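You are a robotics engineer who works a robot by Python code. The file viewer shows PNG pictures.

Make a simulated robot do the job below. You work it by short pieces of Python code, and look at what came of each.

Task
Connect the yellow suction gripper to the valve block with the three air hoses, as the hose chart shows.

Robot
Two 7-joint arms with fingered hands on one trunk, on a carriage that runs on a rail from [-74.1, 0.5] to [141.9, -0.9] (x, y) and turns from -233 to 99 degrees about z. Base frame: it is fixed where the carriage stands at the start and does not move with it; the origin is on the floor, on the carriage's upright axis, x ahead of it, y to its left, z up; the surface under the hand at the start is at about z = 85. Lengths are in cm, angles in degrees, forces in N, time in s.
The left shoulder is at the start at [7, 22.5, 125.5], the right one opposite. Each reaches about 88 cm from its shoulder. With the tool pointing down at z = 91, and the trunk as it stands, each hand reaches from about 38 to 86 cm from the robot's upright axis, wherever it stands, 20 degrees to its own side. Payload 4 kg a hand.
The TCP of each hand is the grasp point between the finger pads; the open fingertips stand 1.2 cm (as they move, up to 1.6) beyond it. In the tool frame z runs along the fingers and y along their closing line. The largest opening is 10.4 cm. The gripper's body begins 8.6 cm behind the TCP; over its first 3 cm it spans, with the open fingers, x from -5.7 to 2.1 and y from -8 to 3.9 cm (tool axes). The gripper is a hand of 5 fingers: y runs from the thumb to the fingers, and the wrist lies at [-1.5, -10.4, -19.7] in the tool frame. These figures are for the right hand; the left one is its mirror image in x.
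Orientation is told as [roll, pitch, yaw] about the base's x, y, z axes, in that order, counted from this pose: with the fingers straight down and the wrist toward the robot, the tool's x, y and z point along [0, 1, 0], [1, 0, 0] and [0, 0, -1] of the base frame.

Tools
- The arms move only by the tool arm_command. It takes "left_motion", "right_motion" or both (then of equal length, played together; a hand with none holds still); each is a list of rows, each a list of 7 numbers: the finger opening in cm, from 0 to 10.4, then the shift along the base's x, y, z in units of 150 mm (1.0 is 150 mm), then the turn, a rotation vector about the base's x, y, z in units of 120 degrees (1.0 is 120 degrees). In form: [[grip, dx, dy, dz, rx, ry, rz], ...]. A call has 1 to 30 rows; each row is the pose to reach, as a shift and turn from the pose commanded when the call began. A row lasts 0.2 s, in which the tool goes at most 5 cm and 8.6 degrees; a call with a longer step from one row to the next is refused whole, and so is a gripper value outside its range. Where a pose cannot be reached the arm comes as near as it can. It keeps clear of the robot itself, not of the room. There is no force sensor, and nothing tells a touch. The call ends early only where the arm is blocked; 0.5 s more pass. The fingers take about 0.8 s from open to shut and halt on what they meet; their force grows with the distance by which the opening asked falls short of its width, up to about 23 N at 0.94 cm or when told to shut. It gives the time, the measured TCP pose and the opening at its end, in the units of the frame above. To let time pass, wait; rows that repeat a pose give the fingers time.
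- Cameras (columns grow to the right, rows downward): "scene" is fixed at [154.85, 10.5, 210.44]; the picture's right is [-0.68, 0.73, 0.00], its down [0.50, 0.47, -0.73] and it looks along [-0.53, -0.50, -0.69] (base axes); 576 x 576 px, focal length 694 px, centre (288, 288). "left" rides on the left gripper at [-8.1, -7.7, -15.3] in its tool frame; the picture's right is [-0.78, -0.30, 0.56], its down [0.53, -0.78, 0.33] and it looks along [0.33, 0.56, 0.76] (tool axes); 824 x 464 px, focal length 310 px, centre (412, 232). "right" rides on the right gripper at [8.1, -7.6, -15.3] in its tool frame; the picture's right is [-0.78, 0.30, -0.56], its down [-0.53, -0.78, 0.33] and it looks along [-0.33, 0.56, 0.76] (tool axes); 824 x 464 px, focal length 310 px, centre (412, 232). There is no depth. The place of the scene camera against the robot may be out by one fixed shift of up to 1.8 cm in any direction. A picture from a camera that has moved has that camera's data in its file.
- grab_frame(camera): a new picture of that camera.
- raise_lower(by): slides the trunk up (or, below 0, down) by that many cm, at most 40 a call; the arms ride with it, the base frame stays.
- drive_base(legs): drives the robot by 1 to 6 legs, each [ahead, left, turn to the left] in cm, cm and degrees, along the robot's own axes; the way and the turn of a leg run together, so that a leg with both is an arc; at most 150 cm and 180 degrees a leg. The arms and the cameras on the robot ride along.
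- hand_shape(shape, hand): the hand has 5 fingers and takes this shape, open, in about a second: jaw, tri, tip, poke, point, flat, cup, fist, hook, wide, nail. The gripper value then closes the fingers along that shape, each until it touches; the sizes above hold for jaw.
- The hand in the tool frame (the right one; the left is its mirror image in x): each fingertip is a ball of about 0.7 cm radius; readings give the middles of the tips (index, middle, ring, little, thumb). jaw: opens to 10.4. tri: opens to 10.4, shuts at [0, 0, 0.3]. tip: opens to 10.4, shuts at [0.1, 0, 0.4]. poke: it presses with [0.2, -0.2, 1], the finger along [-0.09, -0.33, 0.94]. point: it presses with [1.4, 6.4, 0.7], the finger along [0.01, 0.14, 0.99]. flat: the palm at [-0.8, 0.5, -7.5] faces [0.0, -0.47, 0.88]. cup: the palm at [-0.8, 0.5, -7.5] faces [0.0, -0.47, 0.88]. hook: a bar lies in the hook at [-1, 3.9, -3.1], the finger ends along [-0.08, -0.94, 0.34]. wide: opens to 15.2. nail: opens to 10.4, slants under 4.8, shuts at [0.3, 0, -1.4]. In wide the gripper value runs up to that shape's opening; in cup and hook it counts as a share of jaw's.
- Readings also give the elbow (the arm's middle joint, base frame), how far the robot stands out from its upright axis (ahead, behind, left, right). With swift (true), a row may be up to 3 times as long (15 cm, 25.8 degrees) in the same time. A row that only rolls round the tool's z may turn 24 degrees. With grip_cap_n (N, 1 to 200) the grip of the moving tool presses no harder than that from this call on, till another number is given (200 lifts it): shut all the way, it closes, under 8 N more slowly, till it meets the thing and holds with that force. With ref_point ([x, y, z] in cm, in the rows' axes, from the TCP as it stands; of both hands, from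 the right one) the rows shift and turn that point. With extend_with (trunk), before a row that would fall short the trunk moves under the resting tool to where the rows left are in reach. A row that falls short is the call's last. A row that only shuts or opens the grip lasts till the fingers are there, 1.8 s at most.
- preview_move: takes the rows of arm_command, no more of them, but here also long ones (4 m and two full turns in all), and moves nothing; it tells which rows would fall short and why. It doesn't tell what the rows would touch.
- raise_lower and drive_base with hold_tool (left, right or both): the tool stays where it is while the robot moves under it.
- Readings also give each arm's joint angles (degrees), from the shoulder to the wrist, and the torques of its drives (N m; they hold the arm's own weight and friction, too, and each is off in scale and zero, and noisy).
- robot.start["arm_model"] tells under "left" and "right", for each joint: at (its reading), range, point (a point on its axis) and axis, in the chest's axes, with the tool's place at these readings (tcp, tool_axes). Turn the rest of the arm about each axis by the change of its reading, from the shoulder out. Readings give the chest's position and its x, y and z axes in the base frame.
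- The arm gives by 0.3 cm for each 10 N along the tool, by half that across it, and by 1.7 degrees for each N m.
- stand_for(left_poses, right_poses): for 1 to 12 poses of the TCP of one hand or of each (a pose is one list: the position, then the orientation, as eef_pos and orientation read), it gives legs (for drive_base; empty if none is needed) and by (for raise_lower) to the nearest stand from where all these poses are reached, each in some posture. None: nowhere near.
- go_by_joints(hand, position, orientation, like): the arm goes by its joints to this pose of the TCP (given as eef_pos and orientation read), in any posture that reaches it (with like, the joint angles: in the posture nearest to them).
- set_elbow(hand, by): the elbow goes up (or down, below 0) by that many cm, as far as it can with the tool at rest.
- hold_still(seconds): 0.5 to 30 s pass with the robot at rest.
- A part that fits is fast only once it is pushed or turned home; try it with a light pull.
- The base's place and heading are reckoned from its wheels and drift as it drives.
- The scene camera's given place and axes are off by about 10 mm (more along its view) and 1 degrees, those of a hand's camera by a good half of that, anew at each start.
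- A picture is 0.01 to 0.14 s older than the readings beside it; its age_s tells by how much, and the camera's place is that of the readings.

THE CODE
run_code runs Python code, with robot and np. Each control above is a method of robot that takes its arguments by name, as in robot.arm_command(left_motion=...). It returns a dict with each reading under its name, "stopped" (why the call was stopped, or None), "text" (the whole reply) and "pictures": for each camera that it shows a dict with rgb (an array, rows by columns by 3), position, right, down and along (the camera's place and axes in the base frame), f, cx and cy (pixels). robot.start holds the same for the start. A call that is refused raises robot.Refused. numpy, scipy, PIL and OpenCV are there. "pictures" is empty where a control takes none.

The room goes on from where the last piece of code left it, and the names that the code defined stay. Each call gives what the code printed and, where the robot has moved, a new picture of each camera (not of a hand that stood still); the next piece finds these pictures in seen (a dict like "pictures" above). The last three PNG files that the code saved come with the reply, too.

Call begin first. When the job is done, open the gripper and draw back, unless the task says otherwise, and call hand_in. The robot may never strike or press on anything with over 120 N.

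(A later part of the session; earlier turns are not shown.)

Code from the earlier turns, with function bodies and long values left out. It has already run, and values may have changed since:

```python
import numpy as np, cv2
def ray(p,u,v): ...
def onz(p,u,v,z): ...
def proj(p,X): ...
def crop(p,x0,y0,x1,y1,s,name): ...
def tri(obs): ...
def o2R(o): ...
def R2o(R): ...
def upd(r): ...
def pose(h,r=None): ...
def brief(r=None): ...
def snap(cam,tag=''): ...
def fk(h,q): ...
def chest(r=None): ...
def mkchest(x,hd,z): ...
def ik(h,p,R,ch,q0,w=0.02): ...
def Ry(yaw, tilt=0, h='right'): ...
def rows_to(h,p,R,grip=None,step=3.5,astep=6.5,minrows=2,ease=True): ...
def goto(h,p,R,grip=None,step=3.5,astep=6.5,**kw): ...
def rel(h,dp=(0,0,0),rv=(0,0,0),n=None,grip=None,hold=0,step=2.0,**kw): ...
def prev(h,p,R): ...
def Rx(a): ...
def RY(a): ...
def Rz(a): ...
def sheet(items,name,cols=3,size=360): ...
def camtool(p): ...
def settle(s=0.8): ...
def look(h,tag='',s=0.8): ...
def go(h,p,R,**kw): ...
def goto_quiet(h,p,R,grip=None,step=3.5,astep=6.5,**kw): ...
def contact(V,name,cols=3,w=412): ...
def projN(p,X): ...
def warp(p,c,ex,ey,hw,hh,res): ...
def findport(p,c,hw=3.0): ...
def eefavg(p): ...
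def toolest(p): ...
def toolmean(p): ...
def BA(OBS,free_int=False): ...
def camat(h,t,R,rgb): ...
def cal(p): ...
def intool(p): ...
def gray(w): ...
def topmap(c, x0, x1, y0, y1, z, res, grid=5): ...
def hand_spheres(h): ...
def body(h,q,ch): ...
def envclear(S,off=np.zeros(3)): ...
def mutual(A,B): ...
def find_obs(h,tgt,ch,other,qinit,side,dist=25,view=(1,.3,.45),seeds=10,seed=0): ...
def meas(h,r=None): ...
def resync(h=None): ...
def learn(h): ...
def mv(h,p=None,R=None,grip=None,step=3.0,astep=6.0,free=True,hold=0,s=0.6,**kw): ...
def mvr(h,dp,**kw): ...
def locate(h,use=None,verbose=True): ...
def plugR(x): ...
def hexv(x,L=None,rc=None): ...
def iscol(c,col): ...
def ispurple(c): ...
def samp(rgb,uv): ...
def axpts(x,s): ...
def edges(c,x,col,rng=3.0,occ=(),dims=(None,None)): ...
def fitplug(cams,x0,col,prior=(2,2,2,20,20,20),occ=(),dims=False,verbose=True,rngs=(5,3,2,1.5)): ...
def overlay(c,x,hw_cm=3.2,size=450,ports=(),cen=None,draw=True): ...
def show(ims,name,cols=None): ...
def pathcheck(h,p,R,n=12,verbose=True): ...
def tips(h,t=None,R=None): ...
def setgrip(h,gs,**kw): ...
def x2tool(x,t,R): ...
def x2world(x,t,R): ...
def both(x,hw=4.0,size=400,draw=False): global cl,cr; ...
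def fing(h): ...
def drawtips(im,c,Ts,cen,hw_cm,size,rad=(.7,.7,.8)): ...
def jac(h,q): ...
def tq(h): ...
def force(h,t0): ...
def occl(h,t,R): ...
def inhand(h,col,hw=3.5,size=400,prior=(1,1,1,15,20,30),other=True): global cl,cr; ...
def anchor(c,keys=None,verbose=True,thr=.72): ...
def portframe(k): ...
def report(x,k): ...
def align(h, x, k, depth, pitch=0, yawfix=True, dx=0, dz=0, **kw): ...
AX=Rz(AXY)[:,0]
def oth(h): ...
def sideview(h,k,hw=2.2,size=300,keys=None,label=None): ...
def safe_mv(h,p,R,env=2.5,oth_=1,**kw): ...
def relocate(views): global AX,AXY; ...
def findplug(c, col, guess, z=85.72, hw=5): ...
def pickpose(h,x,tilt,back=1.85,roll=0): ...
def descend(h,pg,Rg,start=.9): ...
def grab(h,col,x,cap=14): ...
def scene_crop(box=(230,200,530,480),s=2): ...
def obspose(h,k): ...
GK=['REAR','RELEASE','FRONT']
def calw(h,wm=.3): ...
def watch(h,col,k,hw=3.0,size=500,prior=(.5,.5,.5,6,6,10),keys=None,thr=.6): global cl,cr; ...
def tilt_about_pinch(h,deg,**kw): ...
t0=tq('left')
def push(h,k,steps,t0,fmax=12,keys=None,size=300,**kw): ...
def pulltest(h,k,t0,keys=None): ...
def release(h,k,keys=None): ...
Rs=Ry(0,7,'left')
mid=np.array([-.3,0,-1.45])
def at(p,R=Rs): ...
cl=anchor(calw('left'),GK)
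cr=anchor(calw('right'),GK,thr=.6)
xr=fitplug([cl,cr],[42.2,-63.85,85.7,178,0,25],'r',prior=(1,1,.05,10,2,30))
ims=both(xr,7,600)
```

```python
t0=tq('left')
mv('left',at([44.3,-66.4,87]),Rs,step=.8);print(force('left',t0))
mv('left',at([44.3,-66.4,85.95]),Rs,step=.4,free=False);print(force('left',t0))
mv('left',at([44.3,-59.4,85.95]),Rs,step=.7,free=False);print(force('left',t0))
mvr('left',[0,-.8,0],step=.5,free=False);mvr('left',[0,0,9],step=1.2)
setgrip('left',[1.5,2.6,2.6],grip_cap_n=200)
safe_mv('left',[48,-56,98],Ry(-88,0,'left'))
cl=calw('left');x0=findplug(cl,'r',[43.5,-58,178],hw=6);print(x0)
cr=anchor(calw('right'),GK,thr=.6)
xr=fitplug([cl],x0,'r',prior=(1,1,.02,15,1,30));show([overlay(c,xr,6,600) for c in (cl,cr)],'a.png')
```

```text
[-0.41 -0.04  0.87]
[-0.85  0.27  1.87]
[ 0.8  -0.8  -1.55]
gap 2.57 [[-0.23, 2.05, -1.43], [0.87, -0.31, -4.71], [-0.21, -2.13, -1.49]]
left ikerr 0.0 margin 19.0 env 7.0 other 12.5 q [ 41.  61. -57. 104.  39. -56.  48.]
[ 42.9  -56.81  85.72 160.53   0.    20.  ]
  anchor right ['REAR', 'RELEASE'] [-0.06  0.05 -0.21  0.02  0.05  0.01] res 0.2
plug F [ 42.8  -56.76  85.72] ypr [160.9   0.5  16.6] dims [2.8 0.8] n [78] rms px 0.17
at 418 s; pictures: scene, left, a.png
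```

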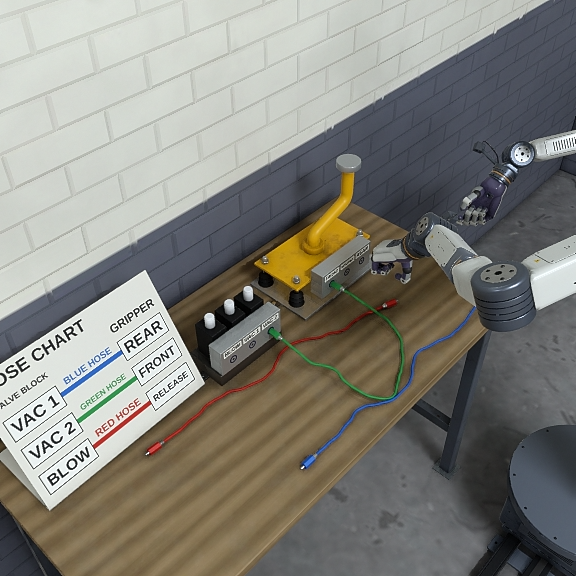

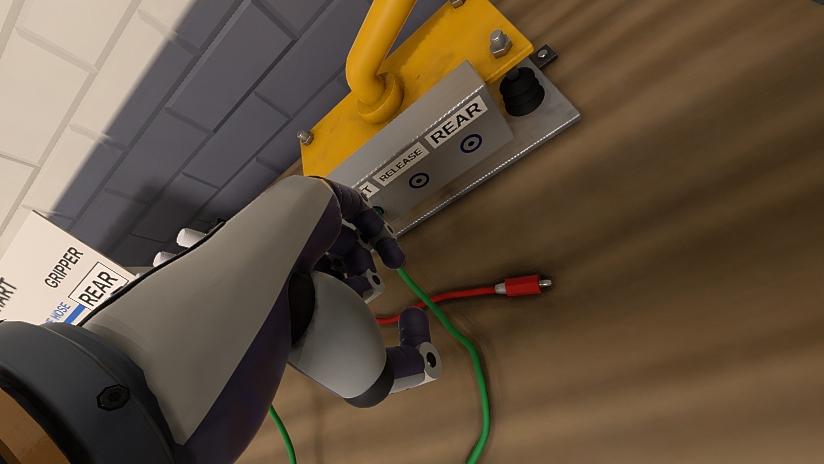

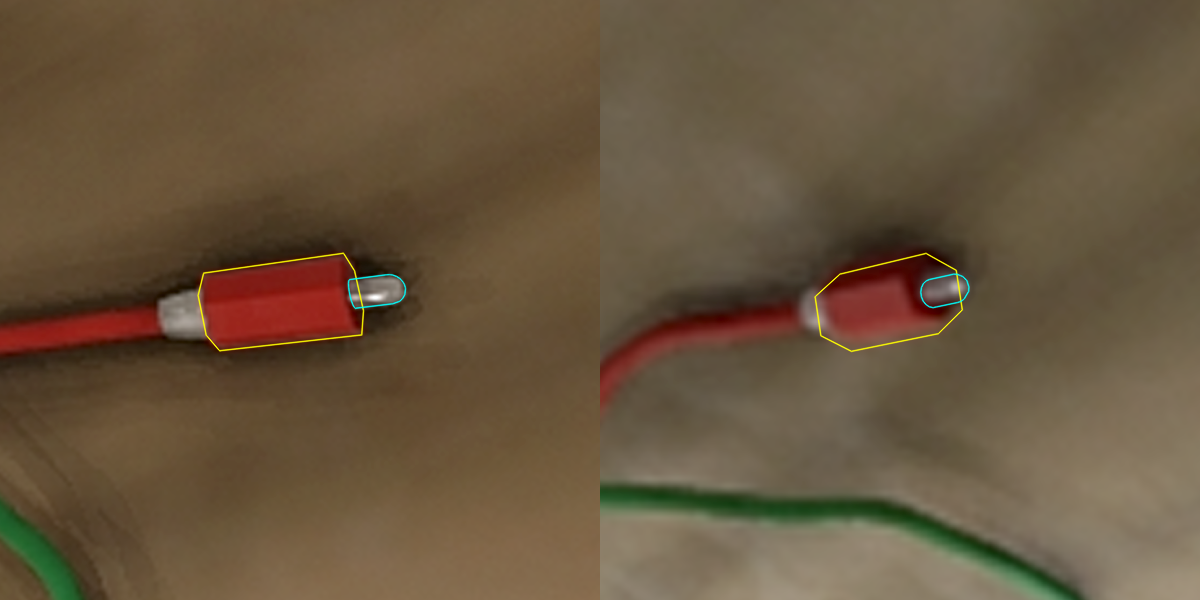

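```python
def pick(h,col,x,tilt=5,back=1.85):
    pg,Rg=pickpose(h,x,tilt,back)
    w=pathcheck(h,pg+[0,0,3],Rg)
    if w[:,0].max()>.4 or w[:,3].min()<1: print('NOT MOVED');return None
    mv(h,pg+[0,0,3],Rg,step=2)
    c=calw(h,.5);x=fitplug([c],x,col,prior=(1,1,.02,15,1,30),occ=occl(h,c['t'],c['R']));pg,Rg=pickpose(h,x,tilt,back)
    mv(h,pg+[0,0,1.2],Rg,step=.7);mv(h,pg+[0,0,.8],Rg,step=.7);ts=[tq(h)]
    for dz in (.5,.3): mv(h,pg+[0,0,dz],Rg,step=.7,free=False,s=.5);ts.append(tq(h))
    t0=np.mean(ts,0);print('   base',[force(h,t).round(1) for t in ts])
    for dz in [.1,-.03,-.15,-.27,-.4]:
        mv(h,pg+[0,0,dz],Rg,step=.7,free=False,s=.5);f=force(h,t0)
        print('  ',round(dz,2),'F',f.round(1),'tips z',tips(h)[[0,2],2])
        if f[2]>2.0 and dz<0 or f[2]>4: break
    ims=both(x,4,400);grab(h,col,x);xx,i2=inhand(h,col,4,400)
    return ims+i2
ims=pick('left','r',xr);show(ims,'a.png',2)
```

```text
left ikerr 0.0 margin 42.0 env 1.1 other 19.4 q [ 28.  47. -45.  82.  57. -41.   3.]
plug F [ 42.79 -56.73  85.77] ypr [161.8   2.1  22.9] dims [2.8 0.8] n [96] rms px 0.18
   base [array([-0.3, -0.3, -0.9]), array([-0.2,  0.1, -0.2]), array([0., 0., 0.])]
   0.1 F [-0.2  0.1 -0.1] tips z [85.72 85.8 ]
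   -0.03 F [0.  0.6 3. ] tips z [85.73 85.81]
gap 1.14 [[-0.43, 1.32, -1.36], [0.72, -0.46, -5.49], [-0.25, -1.4, -1.46]]
gap 1.11 [[-0.43, 1.32, -1.36], [0.84, -0.2, -5.65], [-0.25, -1.4, -1.46]] dev [-0.13 -0.01 -0.04]
gap 0.89 [[-0.51, 0.96, -1.41], [0.83, -0.17, -5.95], [-0.25, -1.4, -1.46]]
plug F [ 42.85 -56.38  88.19] ypr [155.4  -5.   44. ] dims [2.8 0.8] n [60, 10] rms px 0.19
  in tool [  -2.05   -0.43   -1.42 -173.58   -0.16 -136.26]
at 432 s; pictures: scene, left, a.png
```

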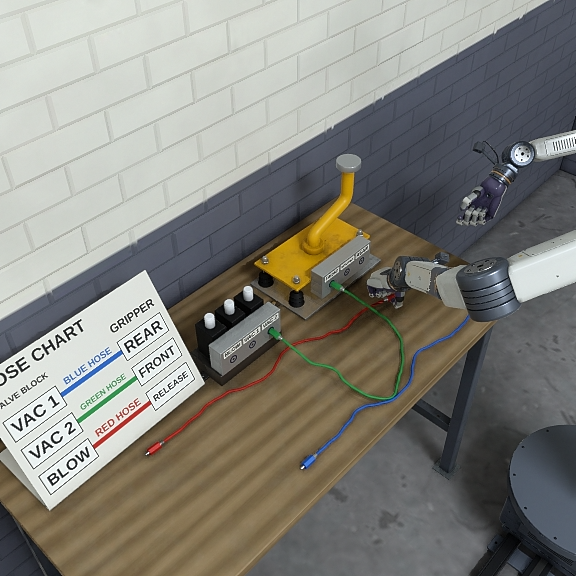

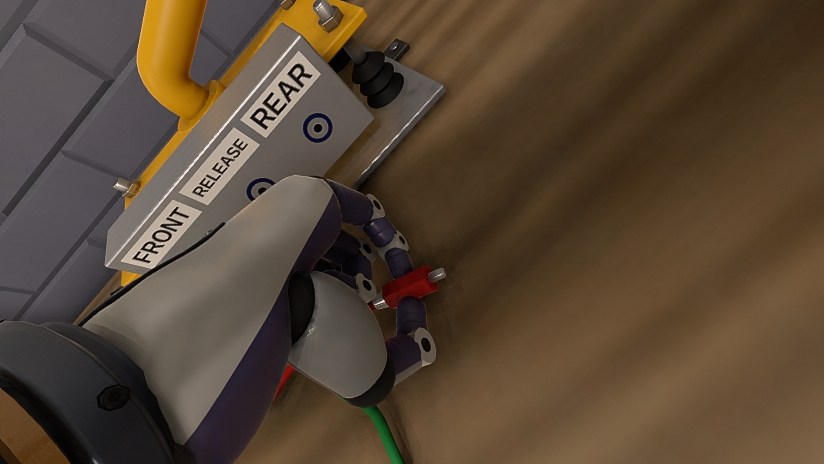

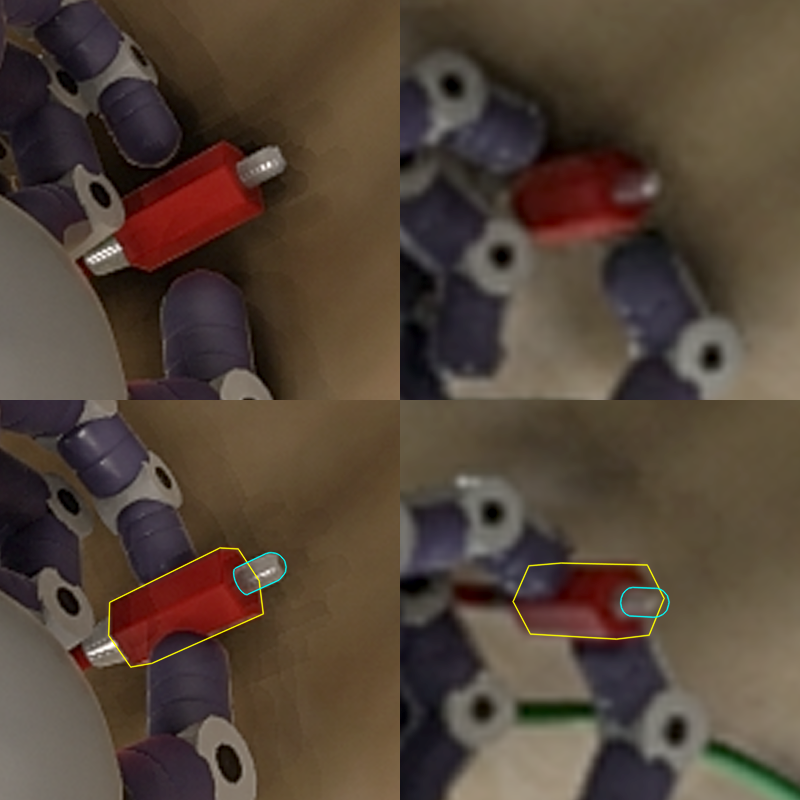

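```python
mvr('right',[-10,0,2])
ims=[]
for p,R in [([35,-53,87],Ry(-95,5,'left')),([37,-55,88],Ry(-50,5,'left')),([42,-58,89],Ry(-20,4,'left')),([47.4,-61.5,89.8],Ry(0,3,'left'))]:
    w=pathcheck('left',p,R)
    if w[:,0].max()>.3 or w[:,3].min()<1 or w[2:,2].min()<1: print('NOT MOVED');break
    mv('left',p,R,step=1.2,astep=3.5);fing('left');ims.append(scene_crop((130,200,530,480),1.5))
show(ims,'a.png',2)
```

```text
left ikerr 0.0 margin 45.0 env 0.5 other 19.3 q [ 25.  43. -52.  99.  22. -52.  48.]
NOT MOVED
Traceback (most recent call last):
  File "code61", line 8, in <module>
    show(ims,'a.png',2)
    ~~~~^^^^^^^^^^^^^^^
  File "code17", line 70, in show
    Image.fromarray(np.vstack([np.hstack(ims[i:i+cols]) for i in range(0,len(ims),cols)])).save(name)
                    ~~~~~~~~~^^^^^^^^^^^^^^^^^^^^^^^^^^^^^^^^^^^^^^^^^^^^^^^^^^^^^^^^^^^^
ValueError: need at least one array to concatenate
at 434 s; pictures: scene, right
```

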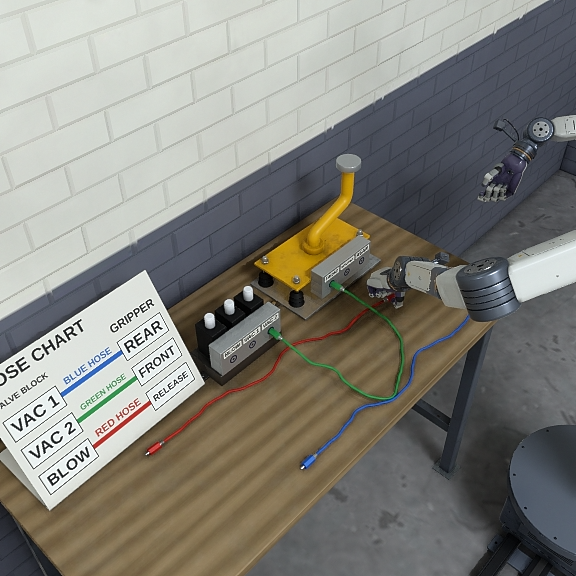

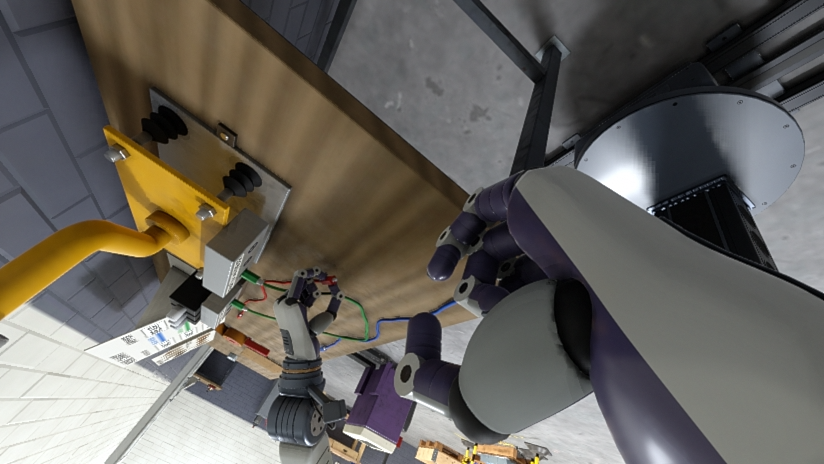

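```python
def hand_spheres(h):
    s=1 if h=='right' else -1
    L=[(0.3,2.1,-1.4,.75),(0.2,-2.1,-1.5,.85),(.5,4.3,-1.9,.9),(.9,5.2,-4.2,1.1),(-1,4,-5,1.2),(0.1,-4.3,-2.2,1.1),(0,-4.6,-4.5,1.2),(0,-4.3,-7,2.3),(-3,1.5,-4.5,1.7),(-4.3,1,-5,1.7),(0,2,-8,2.4),(-3.5,2,-8,2.4),(-1.9,-2,-11,4.2),(-1.5,-6,-15,4.8),(-1.5,-10.4,-19.7,6),(8.7,-8.6,-16.7,2.2),(5,-9,-17,2)]
    A=np.array(L,float);A[:,0]*=s;return A
ims=[]
for p,R in [([35,-53,87],Ry(-95,5,'left')),([37,-55,88],Ry(-50,5,'left')),([42,-58,89],Ry(-20,4,'left')),([47.4,-61.5,89.8],Ry(0,3,'left'))]:
    w=pathcheck('left',p,R)
    if w[:,0].max()>.3 or w[:,3].min()<1 or w[2:,2].min()<1: print('NOT MOVED');break
    mv('left',p,R,step=1.2,astep=3.5);fing('left');ims.append(scene_crop((130,200,530,480),1.5))
show(ims,'a.png',2)
```

```text
left ikerr 0.0 margin 45.0 env 2.3 other 22.1 q [ 25.  43. -52.  99.  22. -52.  48.]
gap 0.81 [[-0.43, 1.0, -1.4], [0.83, -0.17, -5.95], [-0.25, -1.4, -1.46]] dev [-0.08  0.1  -0.04]
left ikerr 0.0 margin 33.0 env 2.7 other 16.6 q [ 15.  20. -30.  96.  -8. -82.  71.]
gap 0.73 [[-0.29, 1.09, -1.34], [0.83, -0.17, -5.95], [-0.26, -1.32, -1.48]] dev [ 0.03 -0.03 -0.07]
left ikerr 0.0 margin 23.0 env 3.7 other 16.7 q [ 21.   6. -15.  83. -25. -92.  81.]
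gap 0.81 [[-0.47, 1.15, -1.34], [0.83, -0.17, -5.95], [-0.19, -1.28, -1.63]] dev [-0.12 -0.1  -0.05]
left ikerr 0.0 margin 21.0 env 4.7 other 20.5 q [ 59.  30. -80.  64.  37. -93. 130.]
gap 0.8 [[-0.47, 1.15, -1.34], [0.83, -0.17, -5.95], [-0.34, -1.25, -1.57]] dev [-0.07 -0.05 -0.05]
at 446 s; pictures: scene, left, a.png
```

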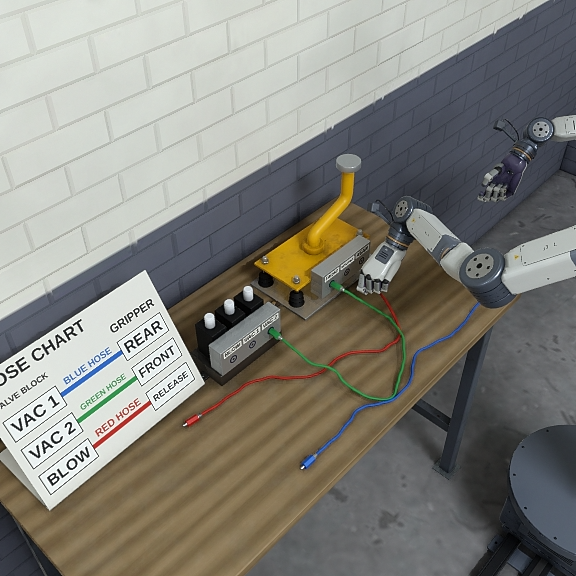

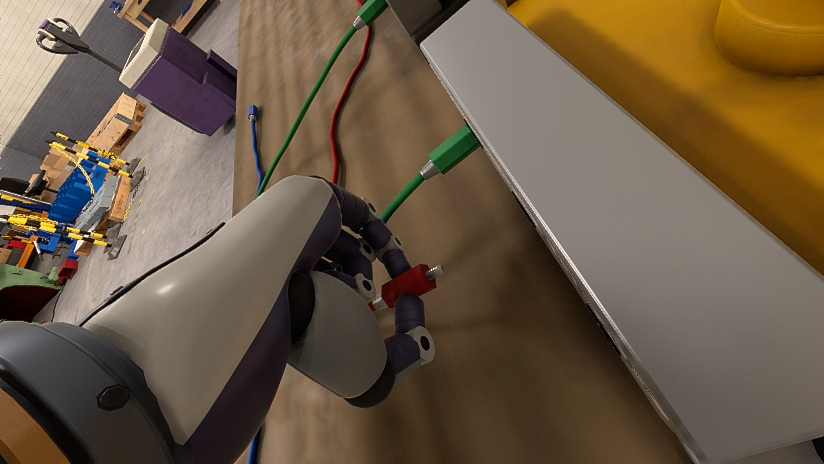

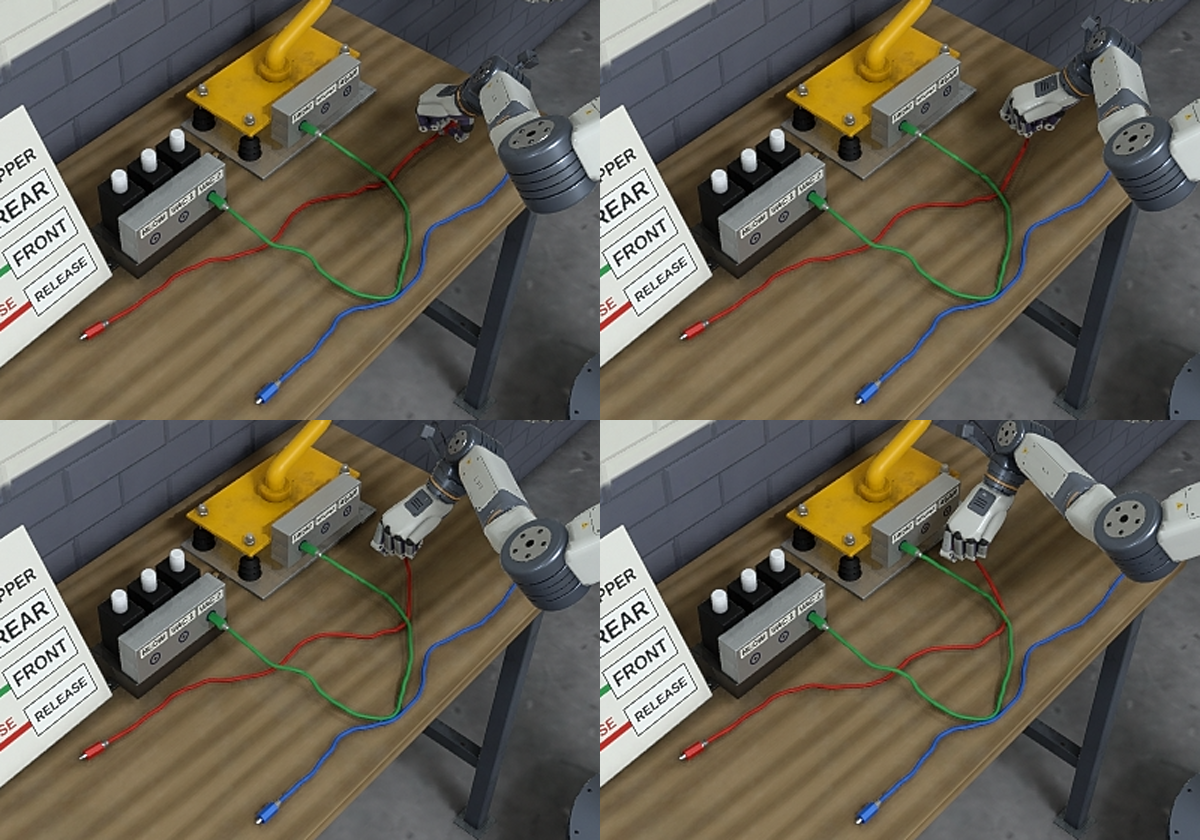

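```python
po,Ro=obspose('right','RELEASE');safe_mv('right',po+[-1,1.5,0],Ro)
x,ims=watch('left','r','RELEASE',keys=GK)
align('left',x,'RELEASE',-2.4,pitch=None,step=.7,astep=2)
x,i2=watch('left','r','RELEASE',keys=GK);show(ims+i2,'a.png',2);brief()
```

```text
right ikerr 0.0 margin 27.0 env 4.9 other 3.3 q [ 47.   4. -66.  59.  82. -43. 121.]
  anchor right ['REAR', 'RELEASE'] [-0.16  0.11 -0.18  0.02  0.    0.  ] res 0.4
plug F [ 47.31 -63.33  91.01] ypr [-90.6  -3.1  40. ] dims [2.8 0.8] n [53, 24] rms px 0.27
  in tool [  -1.89   -0.05   -1.15 -179.37    0.07 -140.04]
  tip (depth,dx,dz) [-5.01 -0.2  -0.29] face [-5.98 -0.19 -0.34] yaw err -0.3 pitch -3.1
  move [ 0.17 -2.62  0.29] to [ 47.56 -64.12  90.08] [-3.  -0.   0.3]
  anchor right ['REAR', 'RELEASE'] [-0.12  0.09 -0.21  0.02  0.02  0.01] res 0.2
plug F [ 47.35 -65.86  91.35] ypr [-93.2  -4.   47. ] dims [2.8 0.8] n [60, 24] rms px 0.38
  in tool [  -1.86   -0.2    -1.15 -176.45    1.03 -133.26]
  tip (depth,dx,dz) [-2.48 -0.19  0.06] face [-3.45 -0.14 -0.  ] yaw err -2.9 pitch -4.0
left [47.48, -63.99, 90.18] [-3.1, 0.0, 0.4] gap 0.76 q [51.7, 22.5, -59.2, 55.3, 19.5, -95.3, 118.0]
right [33.96, -57.93, 95.79] [72.4, 83.4, -110.8] gap 1.98 q [53.3, 6.5, -79.1, 59.6, 93.8, -35.3, 120.7]
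stopped None t 450.5 base [14.87, -0.06, -89.3] chest [14.63, -0.21, 135.2]
at 451 s; pictures: scene, right, left, a.png
```

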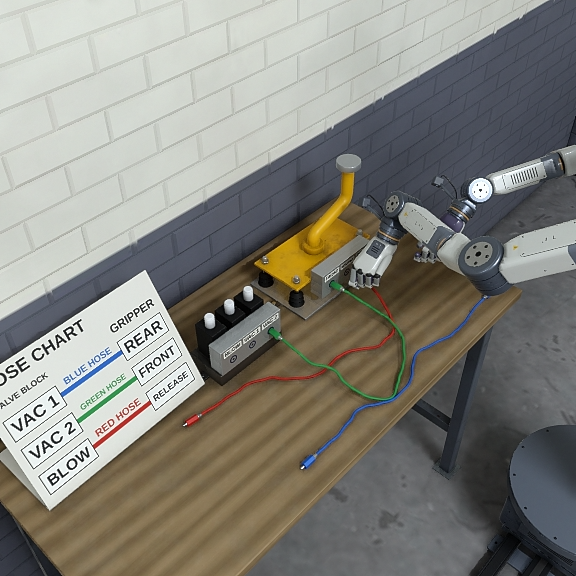

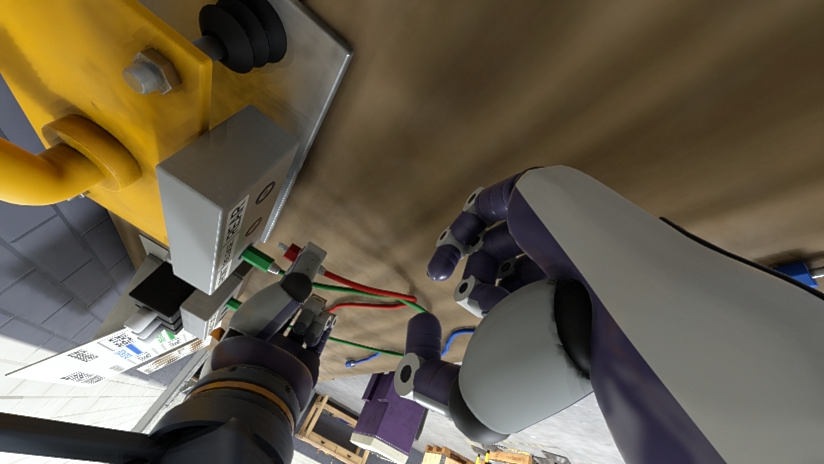

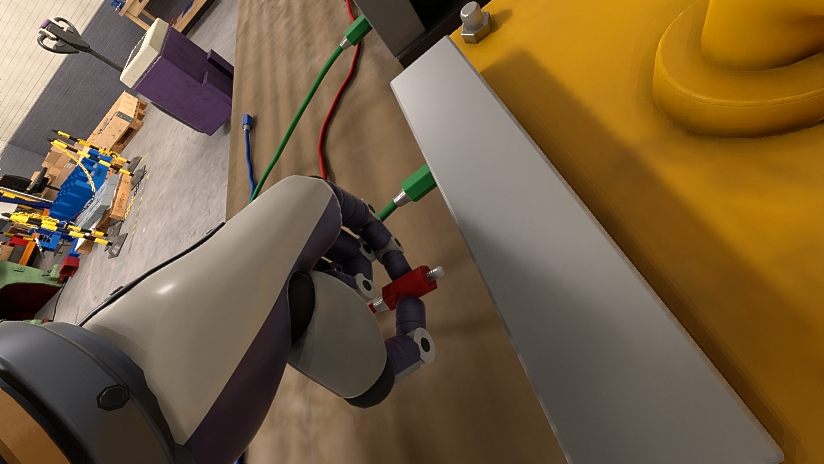

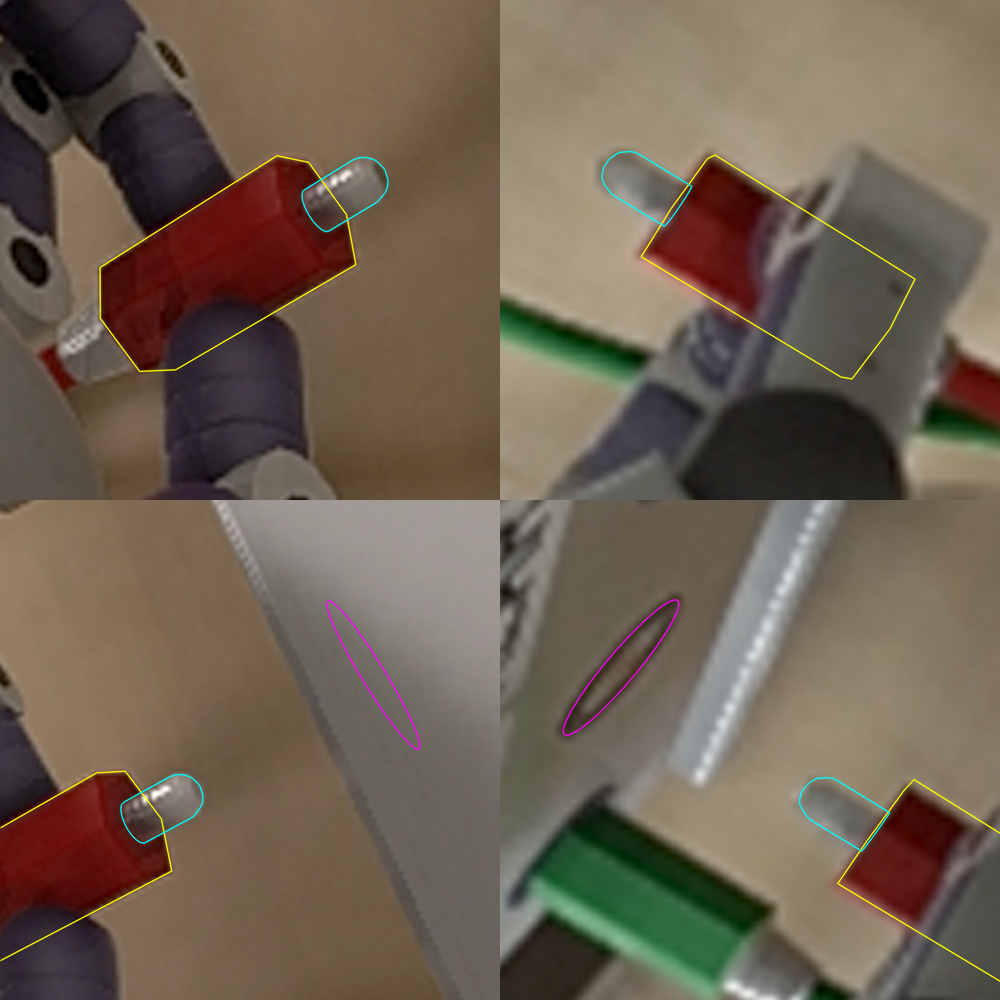

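```python
setgrip('left',[0,0],grip_cap_n=21)
x,ims=watch('left','r','RELEASE',keys=GK)
align('left',x,'RELEASE',-.55,pitch=None,yawfix=False,step=.6)
x,i2=watch('left','r','RELEASE',keys=GK,prior=(.15,.15,.15,2,3,3));show(ims+i2,'a.png',2)
t0=tq('left')
```

```text
gap 0.73 [[-0.54, 0.99, -1.38], [0.83, -0.17, -5.95], [-0.32, -1.3, -1.48]]
  anchor right ['REAR', 'RELEASE'] [-0.09  0.08 -0.22  0.02  0.03  0.02] res 0.2
plug F [ 47.3  -65.91  91.44] ypr [-95.3  -5.2  45.6] dims [2.8 0.8] n [57, 21] rms px 0.35
  in tool [  -1.91   -0.25   -1.24 -174.42    2.25 -134.72]
  tip (depth,dx,dz) [-2.43 -0.27  0.18] face [-3.4  -0.19  0.09] yaw err -4.9 pitch -5.2
  move [ 0.26 -1.89 -0.18] to [ 47.81 -66.    89.91] [-3.  -0.   0.3]
  anchor right ['REAR', 'RELEASE'] [-0.11  0.09 -0.22  0.02  0.02  0.01] res 0.2
plug F [ 47.7  -67.84  91.11] ypr [-93.4  -4.3  45.7] dims [2.8 0.8] n [24, 18] rms px 0.38
  in tool [  -1.93   -0.15   -1.11 -176.27    1.23 -134.51]
  tip (depth,dx,dz) [-0.51  0.17 -0.17] face [-1.48  0.22 -0.24] yaw err -3.0 pitch -4.3
at 454 s; pictures: scene, left, a.png
```

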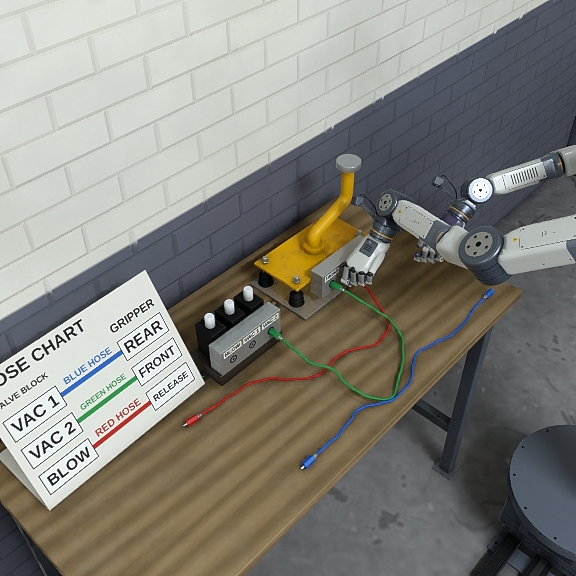

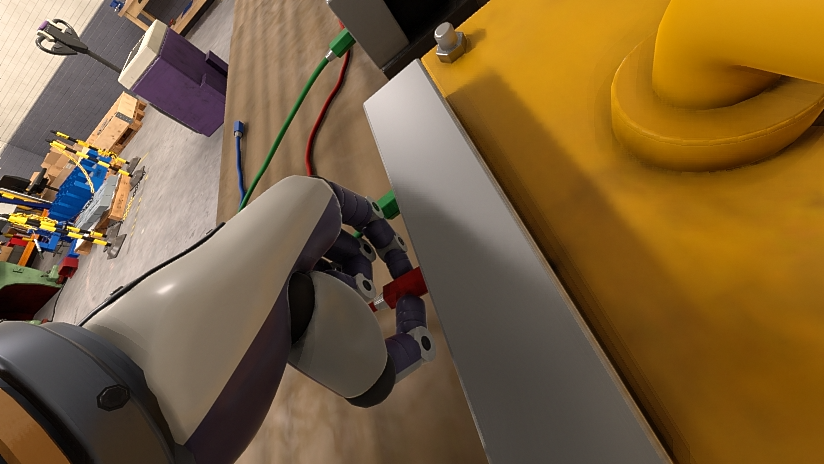

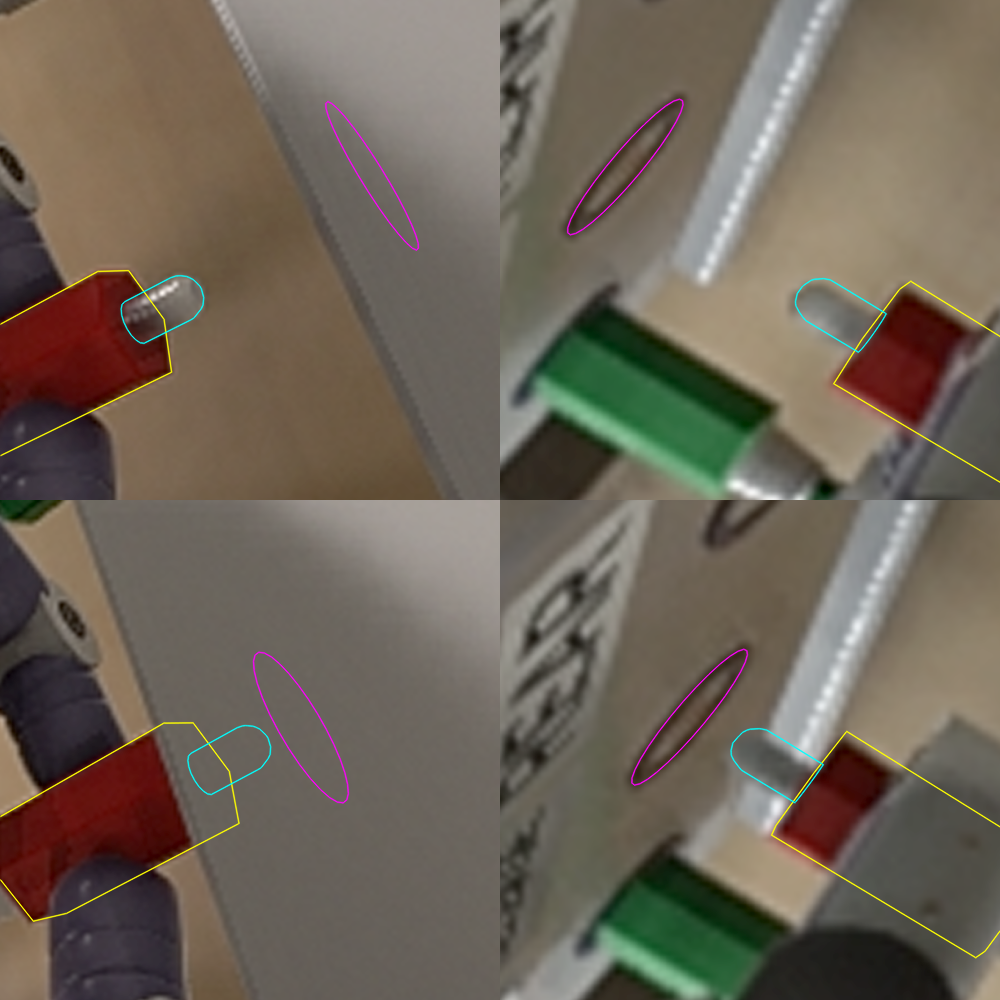

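```python
mvr('left',[-.09,0,.11]);t0=tq('left')
ims=[sideview('left','RELEASE',label='0',keys=GK,size=400)[0]]
ims+=push('left','RELEASE',[.4,.25,.15,.12,.12],t0,fmax=1.8,keys=GK,size=400);show(ims,'a.png',3)
```

```text
[0.4 0.  0. ] F [ 0.3 -0.3 -0.3] dev [ 0.05  0.08 -0.04] tips [[-0.54, 0.99, -1.38], [-0.32, -1.3, -1.48]]
[0.65 0.   0.  ] F [ 0.2  1.9 -1.1] dev [ 0.07  0.04 -0.01] tips [[-0.54, 0.99, -1.38], [-0.32, -1.3, -1.48]]
at 457 s; pictures: scene, left, a.png
```

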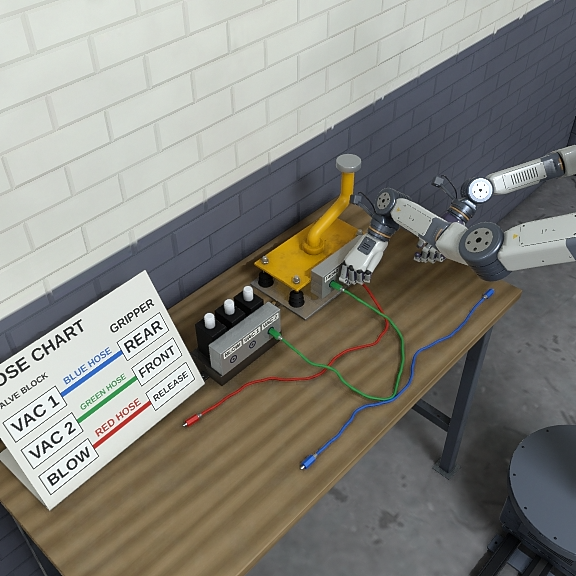

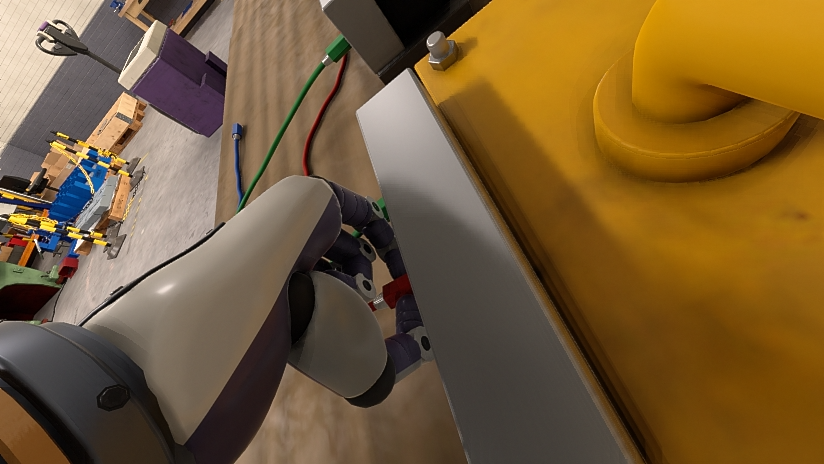

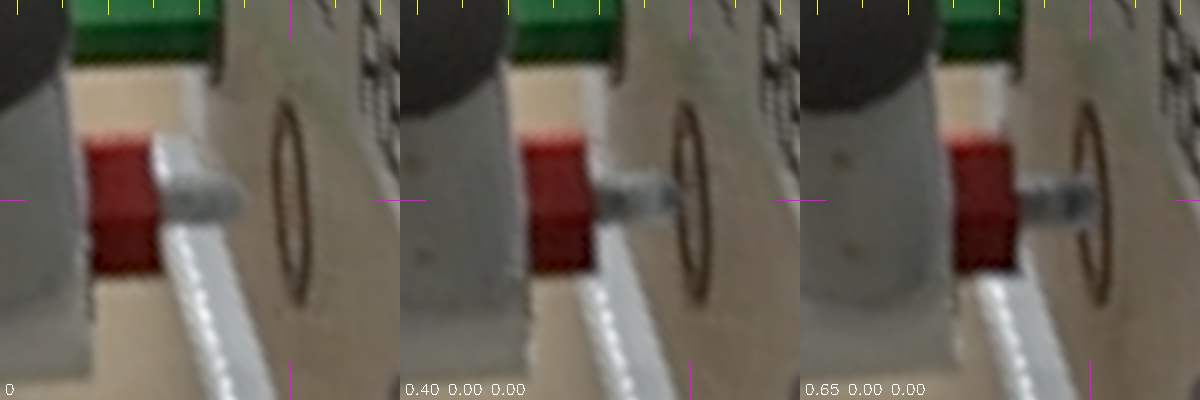

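```python
ims=push('left','RELEASE',[[.2,-.08,.04],[.25,-.06,.03],.25,.2,.2,.2,.15,.15,.12],t0,fmax=13.5,keys=GK);show(ims,'a.png',4)
```

```text
[ 0.2  -0.08  0.04] F [-1.1  3.7  0.5] dev [ 0.03  0.23 -0.05] tips [[-0.47, 0.86, -1.44], [-0.38, -1.36, -1.49]]
[ 0.45 -0.14  0.07] F [-0.2  6.5 -0.7] dev [ 0.05  0.27 -0.06] tips [[-0.47, 0.86, -1.44], [-0.3, -1.31, -1.51]]
[ 0.7  -0.14  0.07] F [-0.8  9.2  0.1] dev [ 0.09  0.43 -0.11] tips [[-0.47, 0.86, -1.44], [-0.3, -1.31, -1.51]]
[ 0.9  -0.14  0.07] F [-0.4 11.7  0. ] dev [ 0.12  0.48 -0.17] tips [[-0.38, 1.01, -1.43], [-0.14, -1.26, -1.52]]
[ 1.1  -0.14  0.07] F [ 0.1  9.  -0.8] dev [0.08 0.31 0.02] tips [[-0.39, 0.91, -1.5], [-0.31, -1.33, -1.58]]
[ 1.3  -0.14  0.07] F [-1.  11.1  0.4] dev [ 0.07  0.45 -0.04] tips [[-0.39, 0.91, -1.5], [-0.31, -1.33, -1.58]]
[ 1.45 -0.14  0.07] F [-0.2 12.7  0.6] dev [ 0.14  0.56 -0.03] tips [[-0.41, 1.05, -1.39], [-0.09, -1.24, -1.39]]
[ 1.6  -0.14  0.07] F [-0.4 15.   1.1] dev [ 0.08  0.59 -0.09] tips [[-0.41, 1.05, -1.39], [-0.09, -1.24, -1.39]]
at 466 s; pictures: scene, left, a.png
```

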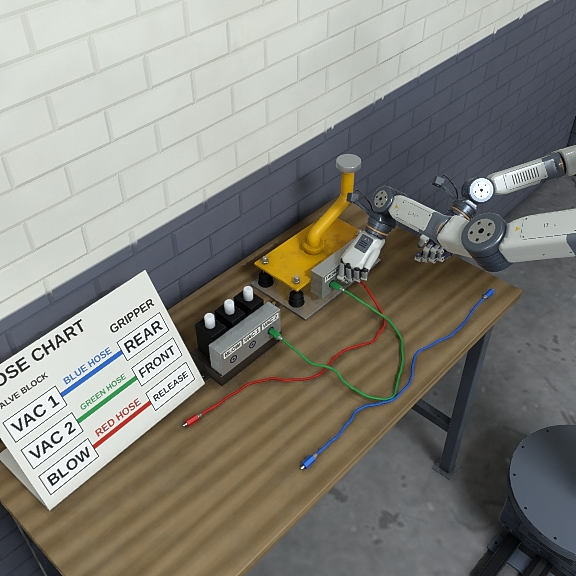

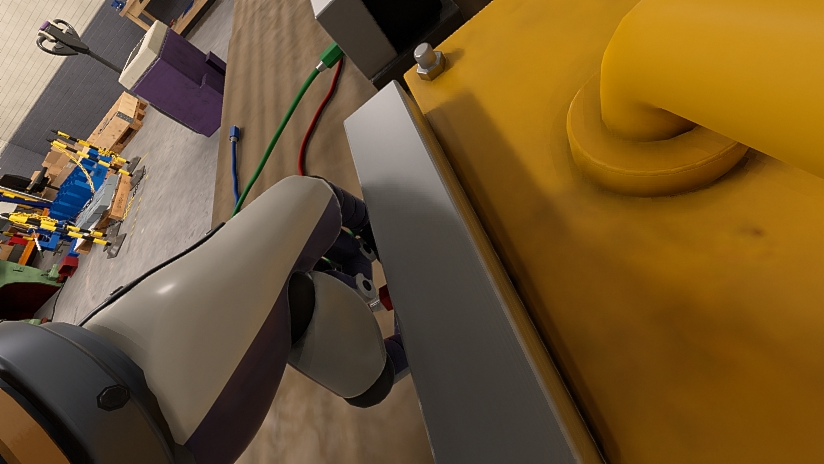

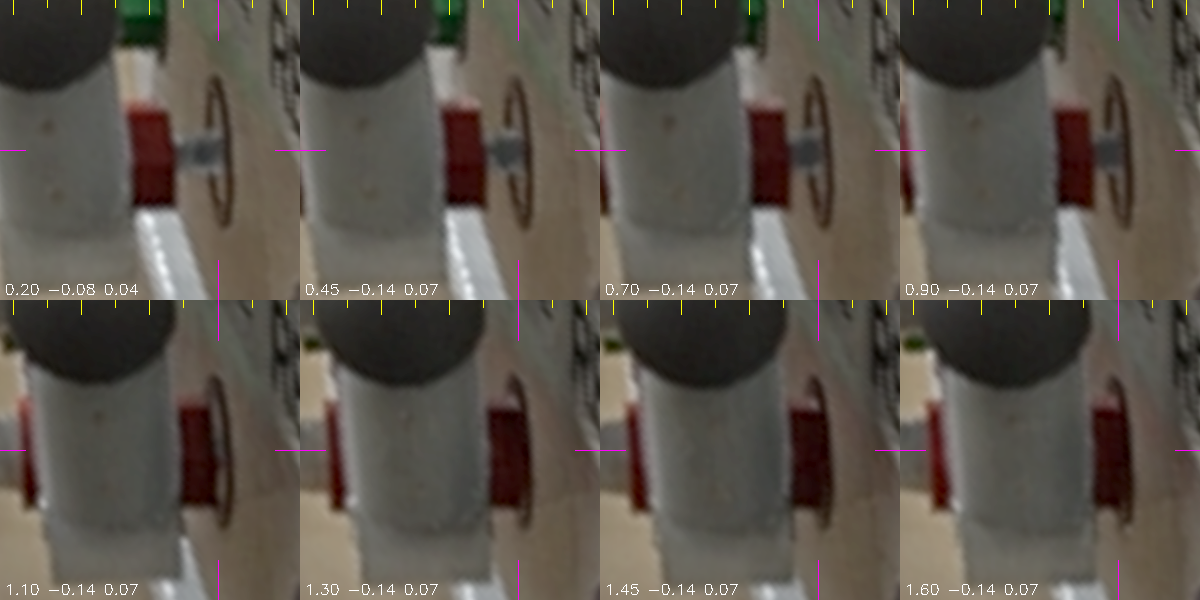

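```python
def release(h,k,keys=None,op=2.3,dx=0):
    mvr(h,AX*.17,free=False)
    setgrip(h,[1.2,1.8,op,op])
    mvr(h,[dx,.5,0],step=.6,free=False,s=0);mvr(h,[0,.4,1.6],step=.5);mvr(h,[0,2,4.5],step=1.2)
    return [sideview(h,k,3,300,keys=keys)[0]]
ims=pulltest('left','RELEASE',t0,GK);ims+=release('left','RELEASE',GK,dx=-.1);show(ims,'a.png')
mvr('left',[0,5,4])
```

```text
[-0.45  0.    0.  ] F [-0.2  6.6  0.7] dev [ 0.12  0.34 -0.1 ] tips [[-0.41, 1.05, -1.39], [-0.27, -1.33, -1.49]]
[-0.3  0.   0. ] F [-0.4  1.8 -0.2] dev [ 0.03  0.13 -0.09] tips [[-0.4, 0.95, -1.38], [-0.4, -1.27, -1.51]]
[-0.2  0.   0. ] F [-0.9 -2.9  0. ] dev [-0.01 -0.05  0.06] tips [[-0.4, 0.95, -1.38], [-0.4, -1.27, -1.51]]
gap 2.19 [[-0.3, 1.82, -1.31], [0.85, -0.48, -4.88], [-0.28, -1.96, -1.56]]
at 480 s; pictures: scene, left, a.png
```

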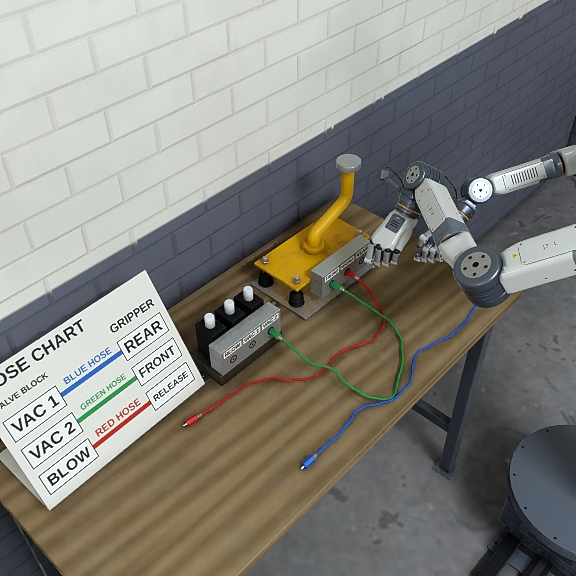

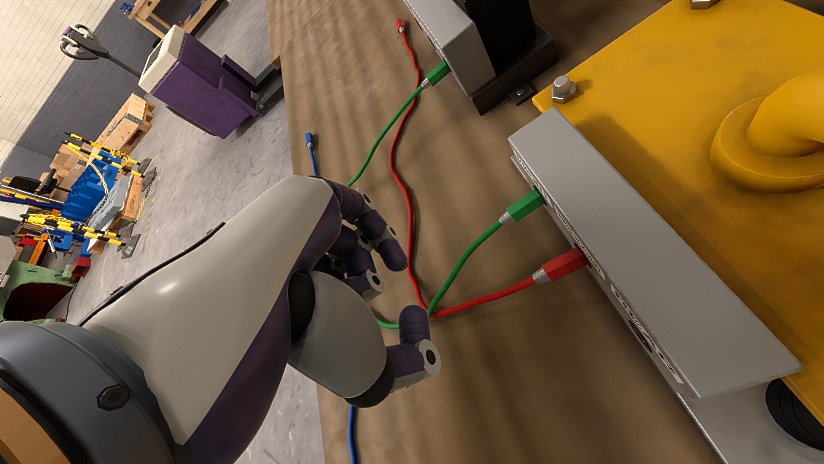

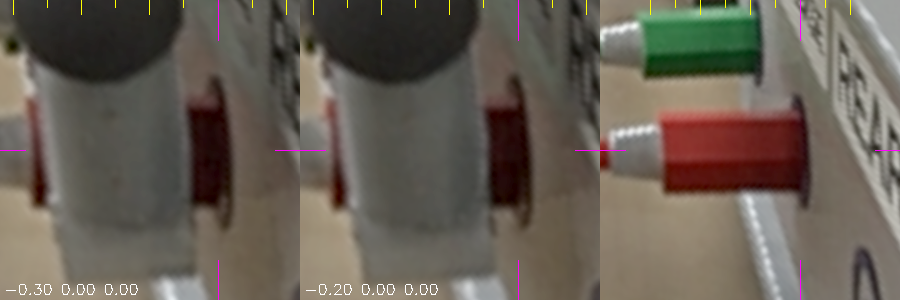

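```python
mvr('right',[-30,2,5])
setgrip('left',[2.7,2.7],grip_cap_n=200)
safe_mv('left',[30,-44,95],Ry(-88,0,'left'));brief()
cl=calw('left');x0=findplug(cl,'b',[23.5,-41,178],hw=5);print(x0)
xb=fitplug([cl],x0,'b',prior=(1,1,.02,15,1,30));show([overlay(cl,xb,5,600)],'a.png')
pg,Rg=pickpose('left',xb,5);w=pathcheck('left',pg,Rg)
```

```text
gap 2.61 [[-0.23, 2.02, -1.33], [0.85, -0.48, -4.88], [-0.19, -2.14, -1.53]]
left ikerr 0.01 margin 15.0 env 9.6 other 21.8 q [ 35.  46. -69. 125.  13. -81.  74.]
left [30.09, -44.15, 95.01] [0.1, 0.0, -87.7] gap 2.61 q [43.1, 47.6, -78.9, 124.6, 14.4, -79.6, 80.6]
right [4.29, -56.07, 101.09] [72.5, 83.5, -110.7] gap 1.98 q [47.0, 48.1, -66.3, 86.0, 111.4, -49.2, 102.4]
stopped None t 489.0 base [14.87, -0.06, -89.3] chest [14.67, -0.13, 135.01]
[ 22.88 -40.56  85.72 178.23   0.    20.  ]
plug F [ 22.85 -40.54  85.72] ypr [178.8   0.4  32.1] dims [2.8 0.8] n [97] rms px 0.13
left ikerr 0.0 margin 20.0 env -0.1 other 23.1 q [  5.  31. -51. 112.  -5. -65.  60.]
at 489 s; pictures: scene, right, left, a.png
```

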